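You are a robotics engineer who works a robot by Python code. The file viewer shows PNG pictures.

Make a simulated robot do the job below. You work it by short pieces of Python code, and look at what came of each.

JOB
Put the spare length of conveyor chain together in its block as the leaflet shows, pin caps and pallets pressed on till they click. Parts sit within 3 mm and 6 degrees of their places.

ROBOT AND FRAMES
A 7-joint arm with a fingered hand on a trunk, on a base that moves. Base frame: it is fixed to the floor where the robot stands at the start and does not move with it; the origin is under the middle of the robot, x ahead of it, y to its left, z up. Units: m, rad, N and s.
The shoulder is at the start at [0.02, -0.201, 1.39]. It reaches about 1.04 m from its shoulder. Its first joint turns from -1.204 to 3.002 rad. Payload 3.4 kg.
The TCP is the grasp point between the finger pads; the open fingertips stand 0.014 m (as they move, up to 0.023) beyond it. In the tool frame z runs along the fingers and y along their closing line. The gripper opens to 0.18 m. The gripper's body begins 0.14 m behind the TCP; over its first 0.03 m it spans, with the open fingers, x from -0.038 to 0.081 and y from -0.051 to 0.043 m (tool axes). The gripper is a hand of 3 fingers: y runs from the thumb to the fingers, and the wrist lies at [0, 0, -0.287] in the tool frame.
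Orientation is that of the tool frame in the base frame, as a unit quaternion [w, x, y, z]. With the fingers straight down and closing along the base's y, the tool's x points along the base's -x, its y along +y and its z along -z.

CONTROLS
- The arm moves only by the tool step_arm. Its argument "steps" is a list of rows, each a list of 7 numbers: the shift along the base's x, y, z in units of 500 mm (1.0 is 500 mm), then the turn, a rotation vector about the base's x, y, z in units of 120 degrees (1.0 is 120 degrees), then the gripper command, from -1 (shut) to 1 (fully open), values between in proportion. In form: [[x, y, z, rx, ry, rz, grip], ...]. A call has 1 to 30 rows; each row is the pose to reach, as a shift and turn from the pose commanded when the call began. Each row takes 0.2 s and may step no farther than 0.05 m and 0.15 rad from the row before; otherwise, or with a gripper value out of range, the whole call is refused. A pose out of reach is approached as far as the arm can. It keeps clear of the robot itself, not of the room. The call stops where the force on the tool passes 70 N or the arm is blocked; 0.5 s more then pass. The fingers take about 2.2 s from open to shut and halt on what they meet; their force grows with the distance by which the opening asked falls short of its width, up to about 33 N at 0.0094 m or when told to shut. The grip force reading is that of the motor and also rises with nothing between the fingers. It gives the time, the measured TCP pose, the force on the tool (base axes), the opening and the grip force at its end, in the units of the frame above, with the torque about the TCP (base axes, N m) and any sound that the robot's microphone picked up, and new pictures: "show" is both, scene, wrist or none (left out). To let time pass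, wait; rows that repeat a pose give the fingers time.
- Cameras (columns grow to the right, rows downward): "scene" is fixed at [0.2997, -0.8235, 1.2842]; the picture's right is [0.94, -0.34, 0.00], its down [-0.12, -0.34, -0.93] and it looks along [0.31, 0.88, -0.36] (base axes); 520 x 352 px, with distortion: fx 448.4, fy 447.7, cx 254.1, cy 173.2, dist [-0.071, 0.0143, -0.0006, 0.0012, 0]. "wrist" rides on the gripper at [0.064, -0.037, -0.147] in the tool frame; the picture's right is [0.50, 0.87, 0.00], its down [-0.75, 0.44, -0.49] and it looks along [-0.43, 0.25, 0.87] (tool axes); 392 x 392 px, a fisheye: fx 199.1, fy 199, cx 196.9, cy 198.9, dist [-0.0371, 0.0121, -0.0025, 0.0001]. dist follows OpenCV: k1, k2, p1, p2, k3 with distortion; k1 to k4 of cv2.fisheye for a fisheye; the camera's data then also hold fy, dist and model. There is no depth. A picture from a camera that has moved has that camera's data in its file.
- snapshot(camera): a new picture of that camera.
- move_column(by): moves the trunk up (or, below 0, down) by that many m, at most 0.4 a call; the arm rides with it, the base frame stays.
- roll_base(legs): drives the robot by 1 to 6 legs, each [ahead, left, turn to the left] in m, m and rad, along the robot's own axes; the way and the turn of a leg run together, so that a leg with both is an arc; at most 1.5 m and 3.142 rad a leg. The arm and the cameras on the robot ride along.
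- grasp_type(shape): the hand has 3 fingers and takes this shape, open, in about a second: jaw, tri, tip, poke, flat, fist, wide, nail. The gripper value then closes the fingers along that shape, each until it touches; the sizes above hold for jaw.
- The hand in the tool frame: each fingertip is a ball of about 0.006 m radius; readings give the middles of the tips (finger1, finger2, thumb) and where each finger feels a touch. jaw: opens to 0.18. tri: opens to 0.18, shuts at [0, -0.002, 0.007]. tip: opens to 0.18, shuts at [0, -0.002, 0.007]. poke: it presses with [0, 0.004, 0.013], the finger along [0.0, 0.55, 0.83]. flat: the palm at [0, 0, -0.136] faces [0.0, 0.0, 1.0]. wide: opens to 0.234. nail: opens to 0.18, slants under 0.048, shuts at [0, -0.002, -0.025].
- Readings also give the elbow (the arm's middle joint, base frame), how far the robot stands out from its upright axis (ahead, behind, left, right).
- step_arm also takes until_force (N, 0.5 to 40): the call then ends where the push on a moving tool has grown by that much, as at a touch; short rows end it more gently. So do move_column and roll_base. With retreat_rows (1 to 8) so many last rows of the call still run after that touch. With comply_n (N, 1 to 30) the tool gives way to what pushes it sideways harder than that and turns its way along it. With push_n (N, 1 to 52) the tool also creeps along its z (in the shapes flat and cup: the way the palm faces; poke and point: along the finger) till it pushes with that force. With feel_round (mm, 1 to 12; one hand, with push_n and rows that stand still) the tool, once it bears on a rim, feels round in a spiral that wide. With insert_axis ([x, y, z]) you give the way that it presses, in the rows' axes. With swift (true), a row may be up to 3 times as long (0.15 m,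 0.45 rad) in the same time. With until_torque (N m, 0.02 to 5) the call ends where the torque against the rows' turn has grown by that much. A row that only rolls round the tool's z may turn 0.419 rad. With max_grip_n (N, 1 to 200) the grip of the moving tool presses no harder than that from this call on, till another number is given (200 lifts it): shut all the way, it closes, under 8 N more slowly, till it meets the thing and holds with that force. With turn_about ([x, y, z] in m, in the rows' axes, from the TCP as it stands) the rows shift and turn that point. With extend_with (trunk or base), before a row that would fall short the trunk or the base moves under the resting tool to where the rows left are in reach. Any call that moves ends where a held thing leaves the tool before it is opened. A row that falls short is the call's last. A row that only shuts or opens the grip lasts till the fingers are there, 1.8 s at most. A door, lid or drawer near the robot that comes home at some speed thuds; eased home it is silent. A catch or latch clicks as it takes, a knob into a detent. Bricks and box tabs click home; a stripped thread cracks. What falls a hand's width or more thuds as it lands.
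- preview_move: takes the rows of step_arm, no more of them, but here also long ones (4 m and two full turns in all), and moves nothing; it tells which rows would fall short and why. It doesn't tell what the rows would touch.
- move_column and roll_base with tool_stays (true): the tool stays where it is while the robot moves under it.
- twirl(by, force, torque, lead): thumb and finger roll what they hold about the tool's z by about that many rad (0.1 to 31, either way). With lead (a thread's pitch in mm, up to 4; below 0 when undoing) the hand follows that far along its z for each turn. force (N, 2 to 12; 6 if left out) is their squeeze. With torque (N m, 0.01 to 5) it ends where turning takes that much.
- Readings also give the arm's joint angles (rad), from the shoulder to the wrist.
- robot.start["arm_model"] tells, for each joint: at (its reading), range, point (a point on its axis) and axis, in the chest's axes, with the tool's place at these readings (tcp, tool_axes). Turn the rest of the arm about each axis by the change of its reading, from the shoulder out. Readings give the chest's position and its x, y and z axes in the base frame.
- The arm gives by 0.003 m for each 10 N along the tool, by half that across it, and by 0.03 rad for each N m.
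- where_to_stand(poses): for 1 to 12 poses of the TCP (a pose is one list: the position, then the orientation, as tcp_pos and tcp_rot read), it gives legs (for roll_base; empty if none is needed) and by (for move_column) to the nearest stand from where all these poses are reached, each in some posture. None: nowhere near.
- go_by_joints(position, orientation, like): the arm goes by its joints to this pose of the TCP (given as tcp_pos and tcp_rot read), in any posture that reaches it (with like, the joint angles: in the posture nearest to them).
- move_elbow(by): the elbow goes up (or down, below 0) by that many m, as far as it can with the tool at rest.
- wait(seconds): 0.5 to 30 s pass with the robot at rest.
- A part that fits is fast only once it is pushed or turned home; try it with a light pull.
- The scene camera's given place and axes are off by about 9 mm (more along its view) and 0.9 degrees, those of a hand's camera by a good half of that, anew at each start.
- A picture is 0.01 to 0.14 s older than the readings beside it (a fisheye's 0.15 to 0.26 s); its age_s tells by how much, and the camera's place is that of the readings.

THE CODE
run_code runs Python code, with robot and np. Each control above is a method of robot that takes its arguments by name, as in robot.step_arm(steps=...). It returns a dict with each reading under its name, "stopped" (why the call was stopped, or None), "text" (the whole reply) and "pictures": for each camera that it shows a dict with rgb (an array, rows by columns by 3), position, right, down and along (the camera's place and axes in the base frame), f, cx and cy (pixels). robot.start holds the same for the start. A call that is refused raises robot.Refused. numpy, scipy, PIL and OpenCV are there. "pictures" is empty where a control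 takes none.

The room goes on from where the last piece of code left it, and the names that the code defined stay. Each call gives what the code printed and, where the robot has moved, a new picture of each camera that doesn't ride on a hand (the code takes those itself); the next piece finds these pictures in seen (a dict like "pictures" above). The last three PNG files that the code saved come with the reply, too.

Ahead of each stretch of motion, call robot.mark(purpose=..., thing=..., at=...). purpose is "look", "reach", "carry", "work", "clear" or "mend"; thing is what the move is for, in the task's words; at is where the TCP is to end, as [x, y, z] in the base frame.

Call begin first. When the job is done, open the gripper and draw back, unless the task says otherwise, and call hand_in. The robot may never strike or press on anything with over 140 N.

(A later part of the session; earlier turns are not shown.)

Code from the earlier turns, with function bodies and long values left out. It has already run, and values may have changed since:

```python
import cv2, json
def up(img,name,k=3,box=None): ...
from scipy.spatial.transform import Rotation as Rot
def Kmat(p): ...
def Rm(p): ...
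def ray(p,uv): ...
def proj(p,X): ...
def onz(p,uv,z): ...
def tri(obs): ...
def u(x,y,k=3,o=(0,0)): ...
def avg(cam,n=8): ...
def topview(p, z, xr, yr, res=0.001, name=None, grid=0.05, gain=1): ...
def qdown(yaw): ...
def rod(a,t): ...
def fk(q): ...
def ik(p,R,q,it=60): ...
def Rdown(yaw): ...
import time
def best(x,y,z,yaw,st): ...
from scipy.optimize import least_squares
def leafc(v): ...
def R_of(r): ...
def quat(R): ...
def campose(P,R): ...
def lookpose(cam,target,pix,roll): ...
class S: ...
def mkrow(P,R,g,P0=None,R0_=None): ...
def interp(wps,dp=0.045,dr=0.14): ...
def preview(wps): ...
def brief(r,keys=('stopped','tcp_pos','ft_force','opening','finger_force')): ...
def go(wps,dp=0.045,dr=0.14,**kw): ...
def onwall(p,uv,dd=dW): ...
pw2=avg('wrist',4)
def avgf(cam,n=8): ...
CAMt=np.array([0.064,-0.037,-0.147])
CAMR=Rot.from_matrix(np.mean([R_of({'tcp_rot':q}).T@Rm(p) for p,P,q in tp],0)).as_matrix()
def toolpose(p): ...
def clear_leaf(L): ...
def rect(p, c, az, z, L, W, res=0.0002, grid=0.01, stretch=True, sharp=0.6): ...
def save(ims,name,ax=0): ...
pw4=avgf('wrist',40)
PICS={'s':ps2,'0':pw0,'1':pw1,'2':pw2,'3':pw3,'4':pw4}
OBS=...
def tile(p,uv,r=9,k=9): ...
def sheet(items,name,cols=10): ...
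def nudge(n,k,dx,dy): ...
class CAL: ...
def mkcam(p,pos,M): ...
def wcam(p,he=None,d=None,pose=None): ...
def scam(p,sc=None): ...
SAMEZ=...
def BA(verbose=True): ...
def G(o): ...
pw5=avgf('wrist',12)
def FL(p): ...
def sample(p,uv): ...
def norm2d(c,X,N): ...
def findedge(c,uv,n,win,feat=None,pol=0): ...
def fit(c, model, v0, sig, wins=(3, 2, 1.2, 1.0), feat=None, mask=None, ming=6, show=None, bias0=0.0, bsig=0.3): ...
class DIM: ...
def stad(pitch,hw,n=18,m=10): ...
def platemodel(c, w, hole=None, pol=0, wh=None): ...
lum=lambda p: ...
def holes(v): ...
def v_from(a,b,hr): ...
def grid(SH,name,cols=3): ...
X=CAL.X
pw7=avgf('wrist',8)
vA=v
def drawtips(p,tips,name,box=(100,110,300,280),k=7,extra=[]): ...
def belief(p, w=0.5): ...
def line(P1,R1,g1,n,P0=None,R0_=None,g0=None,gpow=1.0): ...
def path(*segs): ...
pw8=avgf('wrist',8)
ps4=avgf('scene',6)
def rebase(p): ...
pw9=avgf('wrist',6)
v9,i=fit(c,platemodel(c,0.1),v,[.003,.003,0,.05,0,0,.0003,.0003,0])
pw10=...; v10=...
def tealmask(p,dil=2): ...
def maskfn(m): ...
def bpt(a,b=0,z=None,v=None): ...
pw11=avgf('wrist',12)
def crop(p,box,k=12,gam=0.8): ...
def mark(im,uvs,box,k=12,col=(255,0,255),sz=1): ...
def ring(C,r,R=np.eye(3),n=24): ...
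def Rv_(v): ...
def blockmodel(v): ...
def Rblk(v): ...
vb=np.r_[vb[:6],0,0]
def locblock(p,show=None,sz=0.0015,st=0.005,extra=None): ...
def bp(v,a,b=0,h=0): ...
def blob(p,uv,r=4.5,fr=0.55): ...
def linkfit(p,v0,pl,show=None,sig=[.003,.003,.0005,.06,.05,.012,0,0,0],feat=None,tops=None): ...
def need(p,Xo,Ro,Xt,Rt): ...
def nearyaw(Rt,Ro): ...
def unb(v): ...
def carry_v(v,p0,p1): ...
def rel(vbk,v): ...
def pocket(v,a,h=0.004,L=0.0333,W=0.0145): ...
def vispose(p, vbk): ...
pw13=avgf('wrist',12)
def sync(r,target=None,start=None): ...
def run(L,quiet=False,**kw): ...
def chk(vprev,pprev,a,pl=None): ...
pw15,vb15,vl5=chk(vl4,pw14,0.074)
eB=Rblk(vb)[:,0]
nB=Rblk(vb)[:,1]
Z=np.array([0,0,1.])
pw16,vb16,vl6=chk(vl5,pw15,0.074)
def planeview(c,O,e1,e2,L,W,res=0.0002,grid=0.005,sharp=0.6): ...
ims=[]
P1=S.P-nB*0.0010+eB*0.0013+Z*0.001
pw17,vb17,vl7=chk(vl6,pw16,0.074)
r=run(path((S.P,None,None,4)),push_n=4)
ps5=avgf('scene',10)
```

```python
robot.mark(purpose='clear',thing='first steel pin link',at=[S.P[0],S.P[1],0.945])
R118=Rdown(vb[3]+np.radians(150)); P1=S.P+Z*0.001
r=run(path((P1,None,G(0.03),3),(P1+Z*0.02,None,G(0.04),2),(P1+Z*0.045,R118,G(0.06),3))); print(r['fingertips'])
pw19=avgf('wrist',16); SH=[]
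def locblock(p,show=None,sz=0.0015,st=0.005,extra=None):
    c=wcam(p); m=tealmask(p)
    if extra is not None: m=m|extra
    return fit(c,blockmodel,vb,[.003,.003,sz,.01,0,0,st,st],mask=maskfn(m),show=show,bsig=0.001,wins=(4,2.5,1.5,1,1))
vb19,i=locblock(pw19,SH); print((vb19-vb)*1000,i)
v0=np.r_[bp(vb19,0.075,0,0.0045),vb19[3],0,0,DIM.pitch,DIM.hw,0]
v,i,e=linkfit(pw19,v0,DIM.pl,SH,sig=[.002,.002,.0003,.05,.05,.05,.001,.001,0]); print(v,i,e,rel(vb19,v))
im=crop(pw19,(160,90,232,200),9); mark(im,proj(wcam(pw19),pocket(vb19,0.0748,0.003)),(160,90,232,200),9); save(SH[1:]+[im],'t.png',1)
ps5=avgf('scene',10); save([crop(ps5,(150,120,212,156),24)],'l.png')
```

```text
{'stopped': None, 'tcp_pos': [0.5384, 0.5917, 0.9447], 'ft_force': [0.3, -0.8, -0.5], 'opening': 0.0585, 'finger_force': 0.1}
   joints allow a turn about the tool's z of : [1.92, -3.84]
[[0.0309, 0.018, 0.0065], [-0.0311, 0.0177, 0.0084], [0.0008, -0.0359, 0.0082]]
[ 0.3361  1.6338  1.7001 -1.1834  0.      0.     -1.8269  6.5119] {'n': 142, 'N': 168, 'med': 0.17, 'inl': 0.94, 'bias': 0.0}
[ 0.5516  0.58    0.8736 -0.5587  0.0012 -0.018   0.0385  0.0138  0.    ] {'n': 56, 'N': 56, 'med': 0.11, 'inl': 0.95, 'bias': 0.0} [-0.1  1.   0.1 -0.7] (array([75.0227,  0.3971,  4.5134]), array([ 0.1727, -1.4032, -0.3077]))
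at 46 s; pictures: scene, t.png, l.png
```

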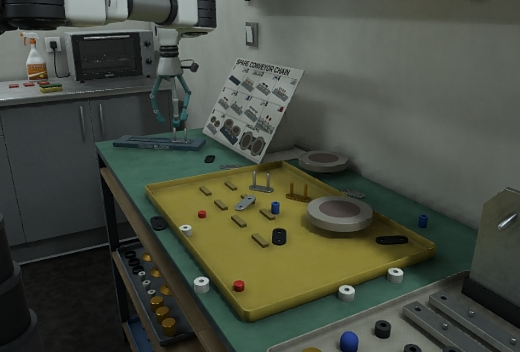

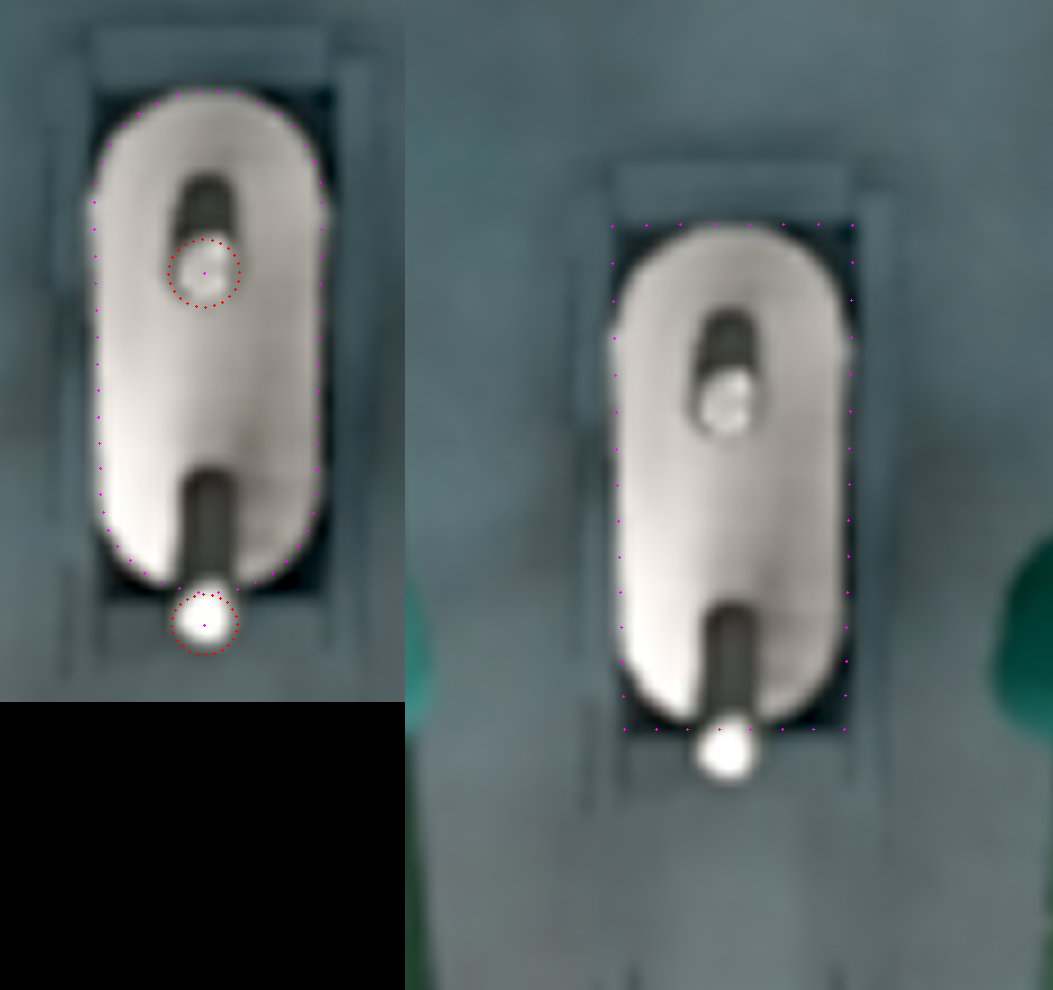

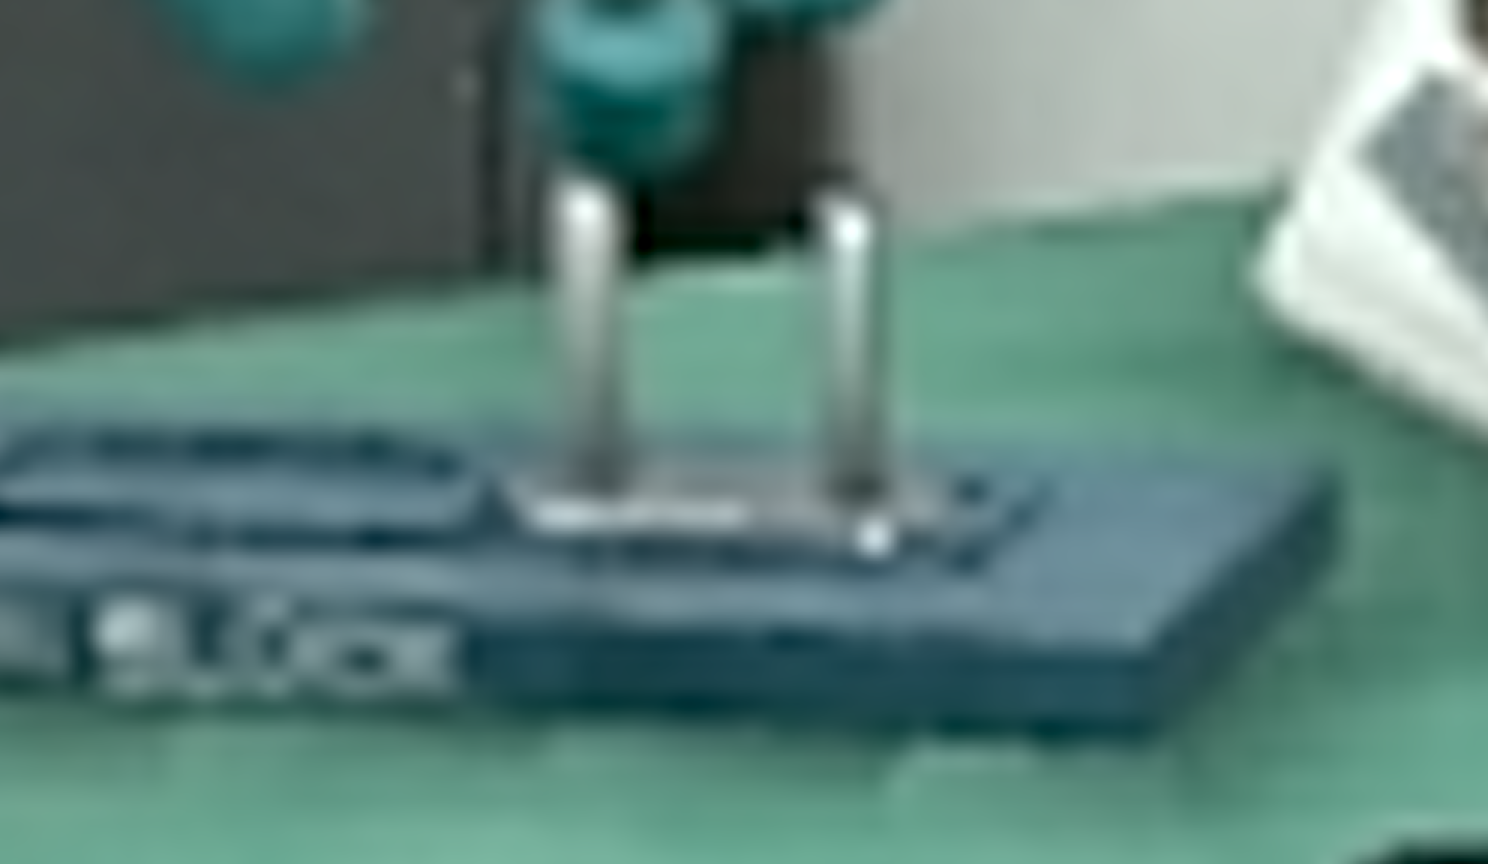

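```python
import inspect
LAST={}
def fit(c,model,v0,sig,wins=(3,2,1.2,1.0),feat=None,mask=None,ming=6,show=None,bias0=0.0,bsig=0.3,extra=None):
    v0=np.array(v0,float); sig=np.array(sig,float); fr=sig>0; v=v0.copy(); b=bias0; H_,W_=FL(c).shape[:2]
    for win in wins:
        X,N,pol=model(v)[:3]; uv,n=norm2d(c,X,N) if len(model(v))==3 else model(v)[3](c); uv=uv+b*n
        off,g=findedge(c,uv,n,win,feat,pol); ok=(g>ming)&(uv.min(1)>2)&(uv[:,0]<W_-3)&(uv[:,1]<H_-3)
        if c['model']=='fisheye': ok&=np.hypot(uv[:,0]-196,uv[:,1]-196)<215
        if mask is not None: ok&=mask(uv,X)
        E=uv+off[:,None]*n; wt=np.minimum(1,g/np.percentile(g[ok],40))[ok]
        def f(x):
            vv=v.copy(); vv[fr]=v0[fr]+x[:-1]*sig[fr]
            return np.r_[(((proj(c,model(vv)[0])-E)*n).sum(1)+x[-1])[ok]*wt/0.25,x[:-1]*1.0,(x[-1]-bias0)/bsig,extra(vv) if extra else []]
        nd=int(ok.sum()); fs=1.0+win*0.5 if win>1.3 else 1.0
        def fr_(x):
            r_=f(x); d=r_[:nd]; r_[:nd]=np.sign(d)*fs*np.sqrt(np.log1p((d/fs)**2)); return r_
        r=least_squares(fr_,np.r_[(v-v0)[fr]/sig[fr],b],x_scale=np.r_[np.ones(fr.sum()),min(bsig,0.3)])
        v[fr]=v0[fr]+r.x[:-1]*sig[fr]; b=r.x[-1]
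    res=(((proj(c,model(v)[0])-E)*n).sum(1)+b)
    info=dict(n=int(ok.sum()),N=len(ok),med=round(float(np.median(np.abs(res[ok]))),2),inl=round(float((np.abs(res[ok])<0.5).mean()),2),bias=round(float(b),2))
    LAST.update(E=E,n=n,ok=ok&(np.abs(res)<0.8),res=res)
    if show is not None:
        uv=proj(c,model(v)[0]); lo=np.floor(uv.min(0)-8).astype(int); hi=np.ceil(uv.max(0)+8).astype(int); k=int(max(2,min(11,600//(hi-lo).max())))
        im=crop(c,(*lo,*hi),k)
        for q,o,rr in zip(uv,ok,res): mark(im,q,lo,k,((255,0,255) if abs(rr)<0.5 else (255,60,0)) if o else (0,120,255))
        show.append(im)
    return v,info
PICS.update({'7':pw7,'8':pw8,'9':pw9,'11':pw11,'13':pw13,'15':pw15,'17':pw17,'19':pw19})
OBJ={'k3':np.array(v_from(X['k3a'],X['k3b'],0.0042)),'s1':np.array(v_from(X['s1a'],X['s1b'],0.0042)),'A0':np.array(v_from(X['Aa'],X['Ab'],0)),'A1':vA.copy(),'A2':np.r_[bp(vb,0.075,0,0.004),vb[3],0,0,0.0374,0.0138,0]}
EDG=[]
def addplate(k,nm,w,hole):
    p=PICS[k]; c=wcam(p,d=CAL.D.get(k)); v,i=fit(c,platemodel(c,w,hole),OBJ[nm],[.003,.003,0,.05,0,0,.001,.0005,.001 if hole else 0],mask=maskfn(tealmask(p)),bsig=0.15)
    print(k,nm,v.round(4)[[0,1,3,6,7,8]],i)
    if i['inl']>0.85: EDG.append((k,nm,w,hole,LAST['E'],LAST['n'],LAST['ok']))
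for k,w in(('2',.9),('3',.9),('5',.9),('7',.9),('11',.1),('13',.1),('15',.1),('17',.1),('19',.1)): addplate(k,'k3',w,True)
for k in('2','3','4','5','7','8','9'): addplate(k,'s1',0.1,True)
for k in('2','5'): addplate(k,'A0',0.1,None)
for k in('7','8','9'): addplate(k,'A1',0.1,None)
addplate('19','A2',0.1,None)
for k in('2','4','5','11','13','15','17','19'):
    p=PICS[k]; c=wcam(p,d=CAL.D.get(k)); v,i=fit(c,blockmodel,vb,[.003,.003,.0015,.01,0,0,.005,.005],mask=maskfn(tealmask(p)),bsig=0.001,wins=(3,2,1.5,1,1) if len(k)>1 else (1.5,1,1)); print(k,'blk',((v-vb)*1000).round(1),i); EDG.append((k,'blk',0,0,LAST['E'],LAST['n'],LAST['ok']))
```

```text
2 k3 [ 0.6068  0.4137 -1.9923  0.0367  0.0136  0.0043] {'n': 84, 'N': 84, 'med': 0.07, 'inl': 1.0, 'bias': -0.11}
3 k3 [ 0.6065  0.4139 -1.9975  0.0369  0.0139  0.0041] {'n': 82, 'N': 84, 'med': 0.1, 'inl': 0.91, 'bias': -0.01}
5 k3 [ 0.6068  0.4142 -1.9957  0.0371  0.0136  0.0045] {'n': 55, 'N': 84, 'med': 0.07, 'inl': 1.0, 'bias': -0.07}
7 k3 [ 0.6065  0.4139 -2.0021  0.0369  0.0137  0.0039] {'n': 81, 'N': 84, 'med': 0.1, 'inl': 0.96, 'bias': 0.0}
11 k3 [ 0.609   0.416  -1.9947  0.0369  0.0136  0.0047] {'n': 83, 'N': 84, 'med': 0.19, 'inl': 0.89, 'bias': 0.01}
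13 k3 [ 0.6067  0.4144 -1.993   0.0376  0.0132  0.0048] {'n': 84, 'N': 84, 'med': 0.16, 'inl': 0.9, 'bias': 0.02}
15 k3 [ 0.607   0.4128 -1.9914  0.0378  0.0133  0.0048] {'n': 84, 'N': 84, 'med': 0.18, 'inl': 0.87, 'bias': 0.04}
17 k3 [ 0.6066  0.415  -1.9907  0.0378  0.0133  0.0048] {'n': 84, 'N': 84, 'med': 0.16, 'inl': 0.9, 'bias': 0.02}
19 k3 [ 0.6069  0.4142 -2.0012  0.0372  0.0138  0.0048] {'n': 83, 'N': 84, 'med': 0.23, 'inl': 0.82, 'bias': 0.02}
2 s1 [0.6436 0.3214 2.7296 0.0367 0.0133 0.0044] {'n': 84, 'N': 84, 'med': 0.12, 'inl': 0.93, 'bias': -0.05}
3 s1 [0.6439 0.3217 2.738  0.0369 0.0139 0.0042] {'n': 84, 'N': 84, 'med': 0.08, 'inl': 1.0, 'bias': 0.0}
4 s1 [0.6436 0.3214 2.725  0.0369 0.014  0.0043] {'n': 77, 'N': 84, 'med': 0.08, 'inl': 0.99, 'bias': 0.08}
5 s1 [0.6438 0.3213 2.7385 0.0369 0.0137 0.0041] {'n': 84, 'N': 84, 'med': 0.12, 'inl': 1.0, 'bias': 0.01}
7 s1 [0.6435 0.3214 2.7303 0.0372 0.0137 0.0042] {'n': 72, 'N': 84, 'med': 0.08, 'inl': 0.99, 'bias': -0.01}
8 s1 [0.6442 0.3218 2.7353 0.037  0.0136 0.0041] {'n': 74, 'N': 84, 'med': 0.1, 'inl': 0.99, 'bias': -0.01}
9 s1 [0.6435 0.3209 2.7369 0.0366 0.0135 0.0041] {'n': 59, 'N': 84, 'med': 0.11, 'inl': 0.95, 'bias': -0.03}
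2 A0 [0.5069 0.2752 1.604  0.0367 0.0138 0.    ] {'n': 54, 'N': 56, 'med': 0.1, 'inl': 0.98, 'bias': 0.01}
5 A0 [0.5066 0.2757 1.6007 0.0374 0.0139 0.    ] {'n': 56, 'N': 56, 'med': 0.1, 'inl': 0.96, 'bias': 0.01}
7 A1 [0.5881 0.323  1.5231 0.0368 0.0138 0.    ] {'n': 48, 'N': 56, 'med': 0.11, 'inl': 0.98, 'bias': -0.0}
8 A1 [0.589  0.3233 1.5359 0.0366 0.0139 0.    ] {'n': 55, 'N': 56, 'med': 0.17, 'inl': 0.93, 'bias': 0.01}
9 A1 [0.5892 0.3223 1.535  0.0365 0.0136 0.    ] {'n': 43, 'N': 56, 'med': 0.11, 'inl': 1.0, 'bias': -0.01}
19 A2 [ 0.5513  0.5802 -0.5586  0.0384  0.0139  0.    ] {'n': 56, 'N': 56, 'med': 0.12, 'inl': 0.93, 'bias': 0.02}
2 blk [0.3 1.6 1.8 5.3 0.  0.  8.8 1.3] {'n': 165, 'N': 168, 'med': 0.15, 'inl': 0.84, 'bias': 0.0}
4 blk [-0.1  0.1  0.   0.2  0.   0.  -0.9 -1.9] {'n': 168, 'N': 168, 'med': 0.1, 'inl': 0.98, 'bias': -0.0}
5 blk [0.9 2.4 3.4 1.2 0.  0.  6.7 5.1] {'n': 154, 'N': 168, 'med': 0.11, 'inl': 0.95, 'bias': 0.0}
11 blk [1.  1.  0.5 7.1 0.  0.  0.6 5.2] {'n': 143, 'N': 168, 'med': 0.16, 'inl': 0.94, 'bias': -0.0}
13 blk [ 0.6  0.6  0.8 -1.1  0.   0.  -1.8  2.9] {'n': 144, 'N': 168, 'med': 0.14, 'inl': 0.95, 'bias': 0.0}
15 blk [ 0.3  0.4  3.   0.5  0.   0.  -1.9  2.9] {'n': 144, 'N': 168, 'med': 0.16, 'inl': 0.97, 'bias': 0.0}
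17 blk [ 0.   2.   2.4  0.3  0.   0.  -0.   4.5] {'n': 146, 'N': 168, 'med': 0.12, 'inl': 0.97, 'bias': 0.0}
19 blk [ 0.3  1.6  1.7 -1.2  0.   0.  -1.6  5.4] {'n': 142, 'N': 168, 'med': 0.17, 'inl': 0.96, 'bias': 0.0}
at 46 s; pictures: none, as the robot has not moved
```

```python
CAL.intr=np.zeros(3); F0=(199.1,199.0,196.9,198.9)
def wcam(p,he=None,d=None,pose=None,intr=None):
    he=CAL.he if he is None else he; intr=CAL.intr if intr is None else intr
    P,R=toolpose(p) if pose is None else pose
    if d is not None: P=P+d[:3]; R=Rot.from_rotvec(d[3:]).as_matrix()@R
    q=mkcam(p,P+R@(CAMt+he[:3]),R@Rot.from_rotvec(he[3:]).as_matrix()@CAMR)
    q['f'],q['fy'],q['cx'],q['cy']=F0[0]*(1+intr[0]),F0[1]*(1+intr[0]),F0[2]+intr[1]*200,F0[3]+intr[2]*200
    return q
def BA2(free_intr=1e-5):
    wk=[k for k in PICS if k!='s']; TP={k:toolpose(PICS[k]) for k in wk}
    names=[n for n in OBS if n not in('k3a','k3b','s1a','s1b','Aa','Ab','B1','B2','B3','B4')]; X0=np.array([CAL.X[n] for n in names]); on=list(OBJ)
    idx={k:[i for i,n in enumerate(names) if k in OBS[n]] for k in PICS}; uvs={k:np.array([OBS[names[i]][k] for i in idx[k]]) for k in PICS}
    parts=[('he',CAL.he),('sc',CAL.sc),('in',CAL.intr),('D',np.zeros(6*len(wk))),('X',X0.ravel()),('O',np.array([OBJ[n][[0,1,3]] for n in on]).ravel()),('B',vb[[0,1,3,4,5]]),('g',np.array([0.854,0.014,0.0372,0.0138,0.0042])),('b',np.zeros(len(EDG)))]
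    sl={}; o=0
    for n,a in parts: sl[n]=slice(o,o+len(a)); o+=len(a)
    def f(v,det=False):
        he=v[sl['he']]; D=v[sl['D']].reshape(-1,6); X=v[sl['X']].reshape(-1,3); O=v[sl['O']].reshape(-1,3); Bv=v[sl['B']]; zt,bt,pit,hw,hr=v[sl['g']]; out=[]; dd={}
        C={k:wcam(PICS[k],he,D[i],TP[k],v[sl['in']]) for i,k in enumerate(wk)}; C['s']=scam(PICS['s'],v[sl['sc']])
        bv=np.array([Bv[0],Bv[1],zt+bt,Bv[2],Bv[3],Bv[4]]); BX=blockmodel(bv)[0]
        for k in PICS:
            if idx[k]: e=proj(C[k],X[idx[k]])-uvs[k]; dd['pt'+k]=e; out.append(e.ravel()/0.35)
        cs_=np.array([bp(bv,a*bv[4]/2,b*bv[5]/2) for a,b in((1,1),(1,-1),(-1,-1),(-1,1))]); e=proj(C['s'],cs_)-[OBS[n]['s'] for n in('B1','B2','B3','B4')]; out.append(e.ravel()/0.5); dd['sB']=e
        for j,(k,nm,w,hole,E,n,ok) in enumerate(EDG):
            if nm=='blk': Xm=BX
            else:
                q=O[on.index(nm)]; Xm=platemodel(C[k],w,hole)(np.array([q[0],q[1],zt+0.004+(bt if nm=='A2' else 0),q[2],0,0,pit,hw,hr]))[0]
            e=(((proj(C[k],Xm)-E)*n).sum(1)+v[sl['b']][j]*100)[ok]; dd[k+nm]=e; out.append(e/0.5)
        out+=[he/([0.004]*3+[0.007]*3),v[sl['sc']]/([0.008]*3+[0.012]*3),v[sl['in']]/free_intr,(D/([0.001]*3+[0.0012]*3)).ravel(),v[sl['b']]*100/0.12,[(bt-0.014)/0.0005]]
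        for g in SAMEZ:
            if g[0] in names: z=X[[names.index(n) for n in g],2]; out.append((z-z.mean())/0.0003)
        return dd if det else np.concatenate(out)
    r=least_squares(f,np.concatenate([a for n,a in parts]),loss='soft_l1',f_scale=2,x_scale=0.001,max_nfev=12); v=r.x
    sd=np.sqrt(np.diag(np.linalg.inv(r.jac.T@r.jac)))
    for n in('he','sc','in','B','g'): print(n,(v[sl[n]]*1000).round(2),'sd',(sd[sl[n]]*1000).round(2))
    print({k:round(float(np.sqrt((e**2).mean())),2) for k,e in f(v,True).items()}); print(np.c_[[int(k) for k in wk],(v[sl['D']].reshape(-1,6)*1000).round(1)]); print('cost',r.cost)
    return v,sl,wk,names,on
t=time.time(); res1=BA2(); print(time.time()-t)
```

```text
he [ 0.18  5.04  1.8   2.35 -5.45  2.73] sd [0.72 0.78 0.84 0.98 0.93 1.29]
sc [-11.51 -17.57   5.82  12.69   4.06 -13.46] sd [1.95 2.65 2.54 1.41 1.93 1.5 ]
in [ 0.  0. -0.] sd [0.01 0.01 0.01]
B [ 488.9   617.88 -553.35  295.69   86.91] sd [0.71 0.86 1.4  0.86 0.27]
g [852.8   16.96  37.31  13.71   4.33] sd [0.92 0.29 0.12 0.06 0.06]
{'pts': 0.13, 'pt0': 0.17, 'pt1': 0.23, 'pt2': 0.29, 'pt3': 0.18, 'pt4': 0.21, 'pt5': 0.1, 'sB': 0.32, '2k3': 0.16, '3k3': 0.25, '5k3': 0.15, '7k3': 0.21, '11k3': 0.33, '13k3': 0.3, '15k3': 0.31, '17k3': 0.3, '2s1': 0.28, '3s1': 0.15, '4s1': 0.16, '5s1': 0.21, '7s1': 0.16, '8s1': 0.2, '9s1': 0.22, '2A0': 0.16, '5A0': 0.18, '7A1': 0.22, '8A1': 0.27, '9A1': 0.2, '19A2': 0.21, '2blk': 0.28, '4blk': 0.18, '5blk': 0.19, '11blk': 0.25, '13blk': 0.24, '15blk': 0.22, '17blk': 0.23, '19blk': 0.26}
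[[ 0.  -0.2  0.9  0.7  1.1  0.2 -0.4]
 [ 1.   1.  -0.3  0.4  0.7 -0.7  0.4]
 [ 2.  -1.5 -0.5 -0.  -0.8  0.   0. ]
 [ 3.   0.  -0.1 -0.   0.6  0.6 -1. ]
 [ 4.   0.5  0.2 -0.3  0.5  0.7  0.5]
 [ 5.   0.1  1.7  0.5 -0.4 -0.2  0.5]
 [ 7.   0.5 -0.2 -0.1  0.2 -0.1  0.9]
 [ 8.  -0.1 -0.5  0.2 -0.  -0.  -0.1]
 [ 9.  -0.2 -0.2  2.2 -0.1 -0.2 -0.3]
 [11.  -0.9 -0.2  0.3 -0.8 -0.7 -6.9]
 [13.   0.1  0.5  0.1  0.9  0.3  1.3]
 [15.   0.2  0.7 -2.   1.1 -0.  -0.2]
 [17.   0.5 -1.  -1.3  0.2 -0.4 -0.1]
 [19.   0.  -0.5 -0.9 -0.2 -0.5  1.1]]
cost 340.66353481205783
29.983885288238525
at 46 s; pictures: none, as the robot has not moved
```

```python
v,sl,wk,names,on=res1
CAL.he=v[sl['he']]; CAL.sc=v[sl['sc']]; CAL.D=dict(zip(wk,v[sl['D']].reshape(-1,6))); CAL.X.update(dict(zip(names,v[sl['X']].reshape(-1,3))))
Bv=v[sl['B']]; ZT=0.8528; vb=np.array([Bv[0],Bv[1],0.8700,Bv[2],Bv[3],Bv[4],0,0]); DIM.pitch=0.0373; DIM.hw=0.01375; DIM.hk=DIM.hs=0.0043
eB=Rblk(vb)[:,0]; nB=Rblk(vb)[:,1]
for n in names: print(n,CAL.X[n])
SH=[]
v9n,i,e=linkfit(pw9,v9,DIM.pl,SH,sig=[.003,.003,.002,.06,.05,.05,0,0,0]); print(v9n,i,e)
v0=v10.copy(); v0[2]=0.8555; v0[6:8]=DIM.pitch,DIM.hw
v10n,i,e=linkfit(pw10,v0,DIM.pl,SH); P,R=toolpose(pw10); h=holes(v10n)[1]; ax=Rv_(v10n)[:,2]; print('grip pt',R.T@(h+ax*(P[2]-0.007-h[2])-P),v10n)
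vk,i=locblock(pw19); print((vk-vb)*1000); v0=np.r_[bp(vk,0.0746,0,0.004),vk[3],0,0,DIM.pitch,DIM.hw,0]
v,i,e=linkfit(pw19,v0,DIM.pl,SH,sig=[.002,.002,.002,.05,.05,.05,0,0,0]); print(v,i,e,rel(vk,v))
ps6=avgf('scene',16); cs=scam(ps6); SH=[]
save([crop(ps6,(240,160,320,210),18)],'l.png')
im=topview(cs,0.861,(0.55,0.85),(-0.05,0.25),0.0003,'t.png',0.02,1.2)
```

```text
LTL [0.807  0.7364 1.1166]
LTR [0.8714 0.327  1.1167]
LBR [0.7237 0.3035 0.859 ]
LBL [0.6596 0.7148 0.8589]
TC [0.283  0.7424 0.8512]
wh1 [ 0.4193 -0.2293  0.8707]
wh2 [ 0.4338 -0.0413  0.8742]
wh3 [ 0.6275 -0.3357  0.8708]
wh4 [ 0.7302 -0.3222  0.8708]
red1 [ 0.4754 -0.255   0.8632]
red2 [0.486  0.0291 0.8631]
blue1 [ 0.6419 -0.0131  0.8699]
blue2 [ 0.9084 -0.1789  0.8653]
k1 [ 0.6058 -0.1194  0.8596]
k2 [ 0.8042 -0.2131  0.8596]
[ 0.5891  0.322   0.8562  1.5347 -0.014  -0.0152  0.0366  0.0137  0.    ] {'n': 43, 'N': 56, 'med': 0.1, 'inl': 1.0, 'bias': 0.02} [-0.2  0.   0.2 -0.1]
grip pt [-0.0002  0.002   0.007 ] [ 0.5882  0.3241  0.856   1.5588 -0.0557 -0.0097  0.0373  0.0138  0.    ]
[ 0.0103  0.5465  0.8463 -1.5172  0.      0.     -1.8483  2.8526]
[ 0.5531  0.579   0.8777 -0.56    0.0041 -0.0142  0.0373  0.0138  0.    ] {'n': 56, 'N': 56, 'med': 0.13, 'inl': 0.96, 'bias': -0.12} [-0.1  0.9  0.1 -0.6] (array([75.3365,  0.3082,  7.0222]), array([ 0.3401, -0.9755, -0.2977]))
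at 46 s; pictures: l.png, t.png
```

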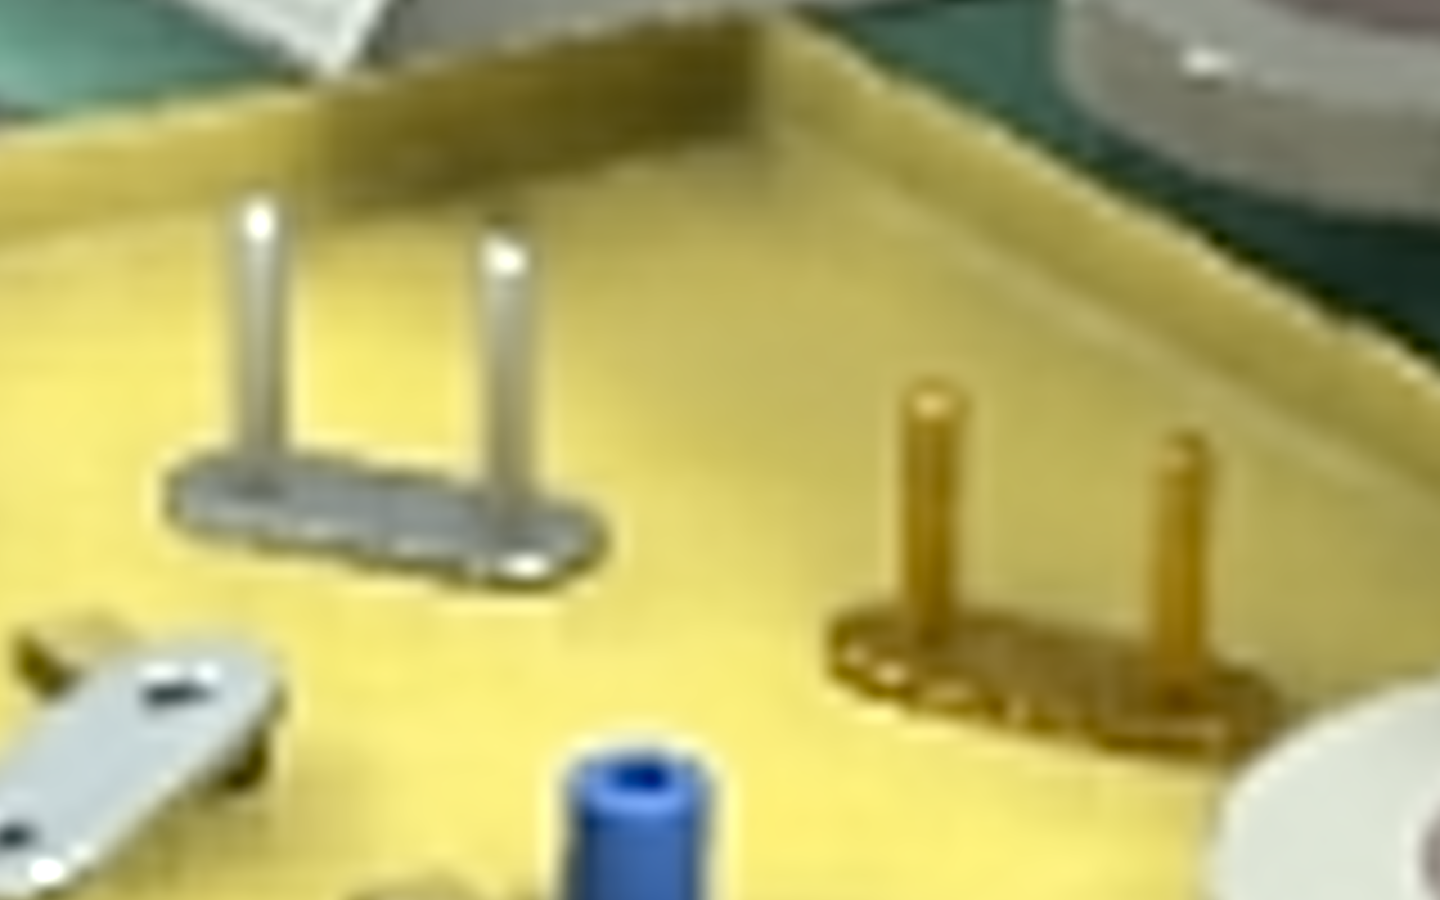

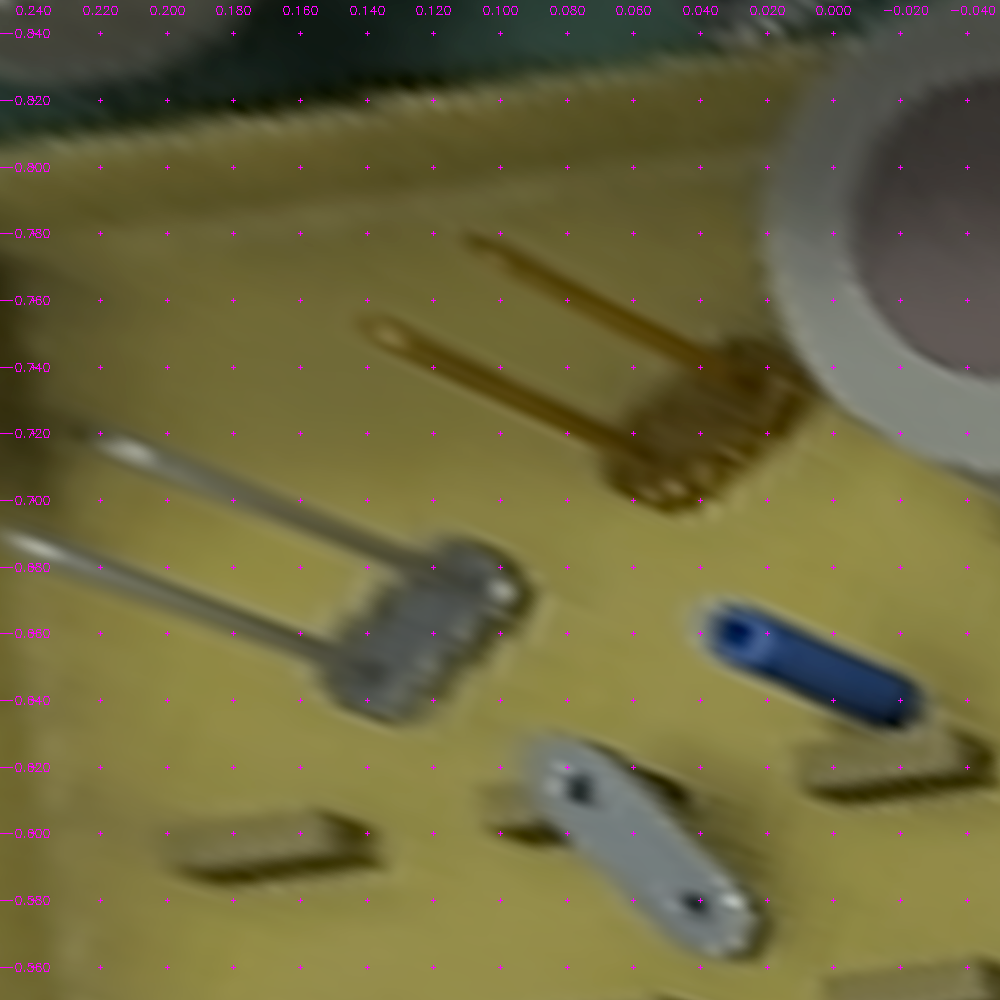

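```python
import matplotlib; matplotlib.use('Agg'); import matplotlib.pyplot as plt
fig,ax=plt.subplots(3,2,figsize=(16,13))
def lin(x): return (x/255.)**2.2
def prof(c,v,us,b,hs): 
    return np.mean([sample(c,proj(c,np.array([bp(v,a,b,h) for h in hs]))).mean(-1) for a in us],0)
def profu(c,v,a,bs,hs): 
    return np.mean([sample(c,proj(c,np.array([bp(v,a,b,h) for h in hs]))).mean(-1) for b in bs],0)
hs=np.arange(-0.025,0.02,0.0002)
for j,(k,us) in enumerate((('7',np.linspace(0.072,0.098,15)),('5',np.linspace(0.06,0.098,15)))):
    c=wcam(PICS[k],d=CAL.D[k])
    for b,nm in((-vb[5]/2,'side'),(-0.0195,'near rail outer'),(0.0145,'far rail inner')): ax[j,0].plot(hs*1000,prof(c,vb,us+(0.03 if nm=='side' else 0),b,hs),label=nm)
    for a,nm in((vb[4]/2,'end'),(0.1155,'end wall outer'),(0.0412,'divider')): ax[j,1].plot(hs*1000,profu(c,vb,a,np.linspace(-0.008,0.008,9),hs),label=nm)
c=wcam(pw4,d=CAL.D['4'])
for a,nm in((-0.108,'left wall'),(-0.0333,'div12'),(0.0412,'div23')): ax[2,1].plot(hs*1000,profu(c,vb,a,np.linspace(-0.008,0.008,9),hs),label=nm)
c=wcam(pw2,d=CAL.D['2'])
for b,nm in((-vb[5]/2,'side'),(-0.0195,'near rail outer'),(0.0145,'far rail inner')): ax[2,0].plot(hs*1000,prof(c,vb,np.linspace(0.06,0.1,15),b,hs),label=nm)
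for a in ax.ravel(): a.legend(); a.grid(True); a.set_xticks(np.arange(-24,20,2))
plt.tight_layout(); plt.savefig('t.png',dpi=90); plt.close()
save([crop(pw7,(120,255,215,325),14)],'l.png'); save([crop(pw11,(160,95,220,140),20)],'w.png')
```

```text
Traceback (most recent call last):
  File "code44", line 2, in <module>
    import matplotlib; matplotlib.use('Agg'); import matplotlib.pyplot as plt
    ^^^^^^^^^^^^^^^^^
ModuleNotFoundError: No module named 'matplotlib'
at 46 s; pictures: none, as the robot has not moved
```

```python
def plot(xs,curves,W=800,H=400,step=2):
    im=np.full((H,W,3),255,np.uint8); lo=min(c.min() for n,c in curves)-3; hi=max(c.max() for n,c in curves)+3; cols=[(255,0,0),(0,150,0),(0,0,255),(200,120,0)]
    fx=lambda x:(x-xs[0])/(xs[-1]-xs[0])*(W-1)
    for x in np.arange(np.ceil(xs[0]/step)*step,xs[-1],step): cv2.line(im,(int(fx(x)),0),(int(fx(x)),H),(220,220,220)); cv2.putText(im,'%g'%x,(int(fx(x))-8,H-4),0,0.35,(0,0,0))
    for j,(n,c) in enumerate(curves):
        cv2.polylines(im,[np.c_[fx(xs),(hi-c)/(hi-lo)*(H-20)].astype(np.int32)],False,cols[j%4],1,cv2.LINE_AA); cv2.putText(im,n,(5,15+15*j),0,0.5,cols[j%4])
    cv2.putText(im,'%.0f..%.0f'%(lo,hi),(W-80,15),0,0.45,(0,0,0)); return im
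def prof(c,v,us,b,hs): return np.mean([sample(c,proj(c,np.array([bp(v,a,b,h) for h in hs]))).mean(-1) for a in us],0)
def profu(c,v,a,bs,hs): return np.mean([sample(c,proj(c,np.array([bp(v,a,b,h) for h in hs]))).mean(-1) for b in bs],0)
hs=np.arange(-0.022,0.016,0.0002); PL=[]
for k,us in (('7',np.linspace(0.075,0.098,15)),('5',np.linspace(0.06,0.098,15))):
    c=wcam(PICS[k],d=CAL.D[k])
    PL.append(plot(hs*1000,[(nm,prof(c,vb,us+(0.03 if nm=='side' else 0),b,hs)) for b,nm in((-vb[5]/2,'side'),(-0.0195,'near rail outer'),(0.0145,'far rail inner'))]))
    PL.append(plot(hs*1000,[(nm,profu(c,vb,a,np.linspace(-0.008,0.008,9),hs)) for a,nm in((vb[4]/2,'end'),(0.1155,'end wall outer'),(0.0412,'divider'))]))
c=wcam(pw2,d=CAL.D['2']); PL.append(plot(hs*1000,[(nm,prof(c,vb,np.linspace(0.06,0.1,15),b,hs)) for b,nm in((-vb[5]/2,'side'),(-0.0195,'near rail outer'),(0.0145,'far rail inner'))]))
c=wcam(pw4,d=CAL.D['4']); PL.append(plot(hs*1000,[(nm,profu(c,vb,a,np.linspace(-0.008,0.008,9),hs)) for a,nm in((-0.108,'left wall'),(-0.0333,'div12'),(0.0412,'div23'))]))
grid(PL,'t.png',2)
save([crop(pw7,(120,255,215,325),14)],'l.png'); save([crop(pw11,(160,95,220,140),20)],'w.png')
```

```text
at 46 s; pictures: t.png, l.png, w.png
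```

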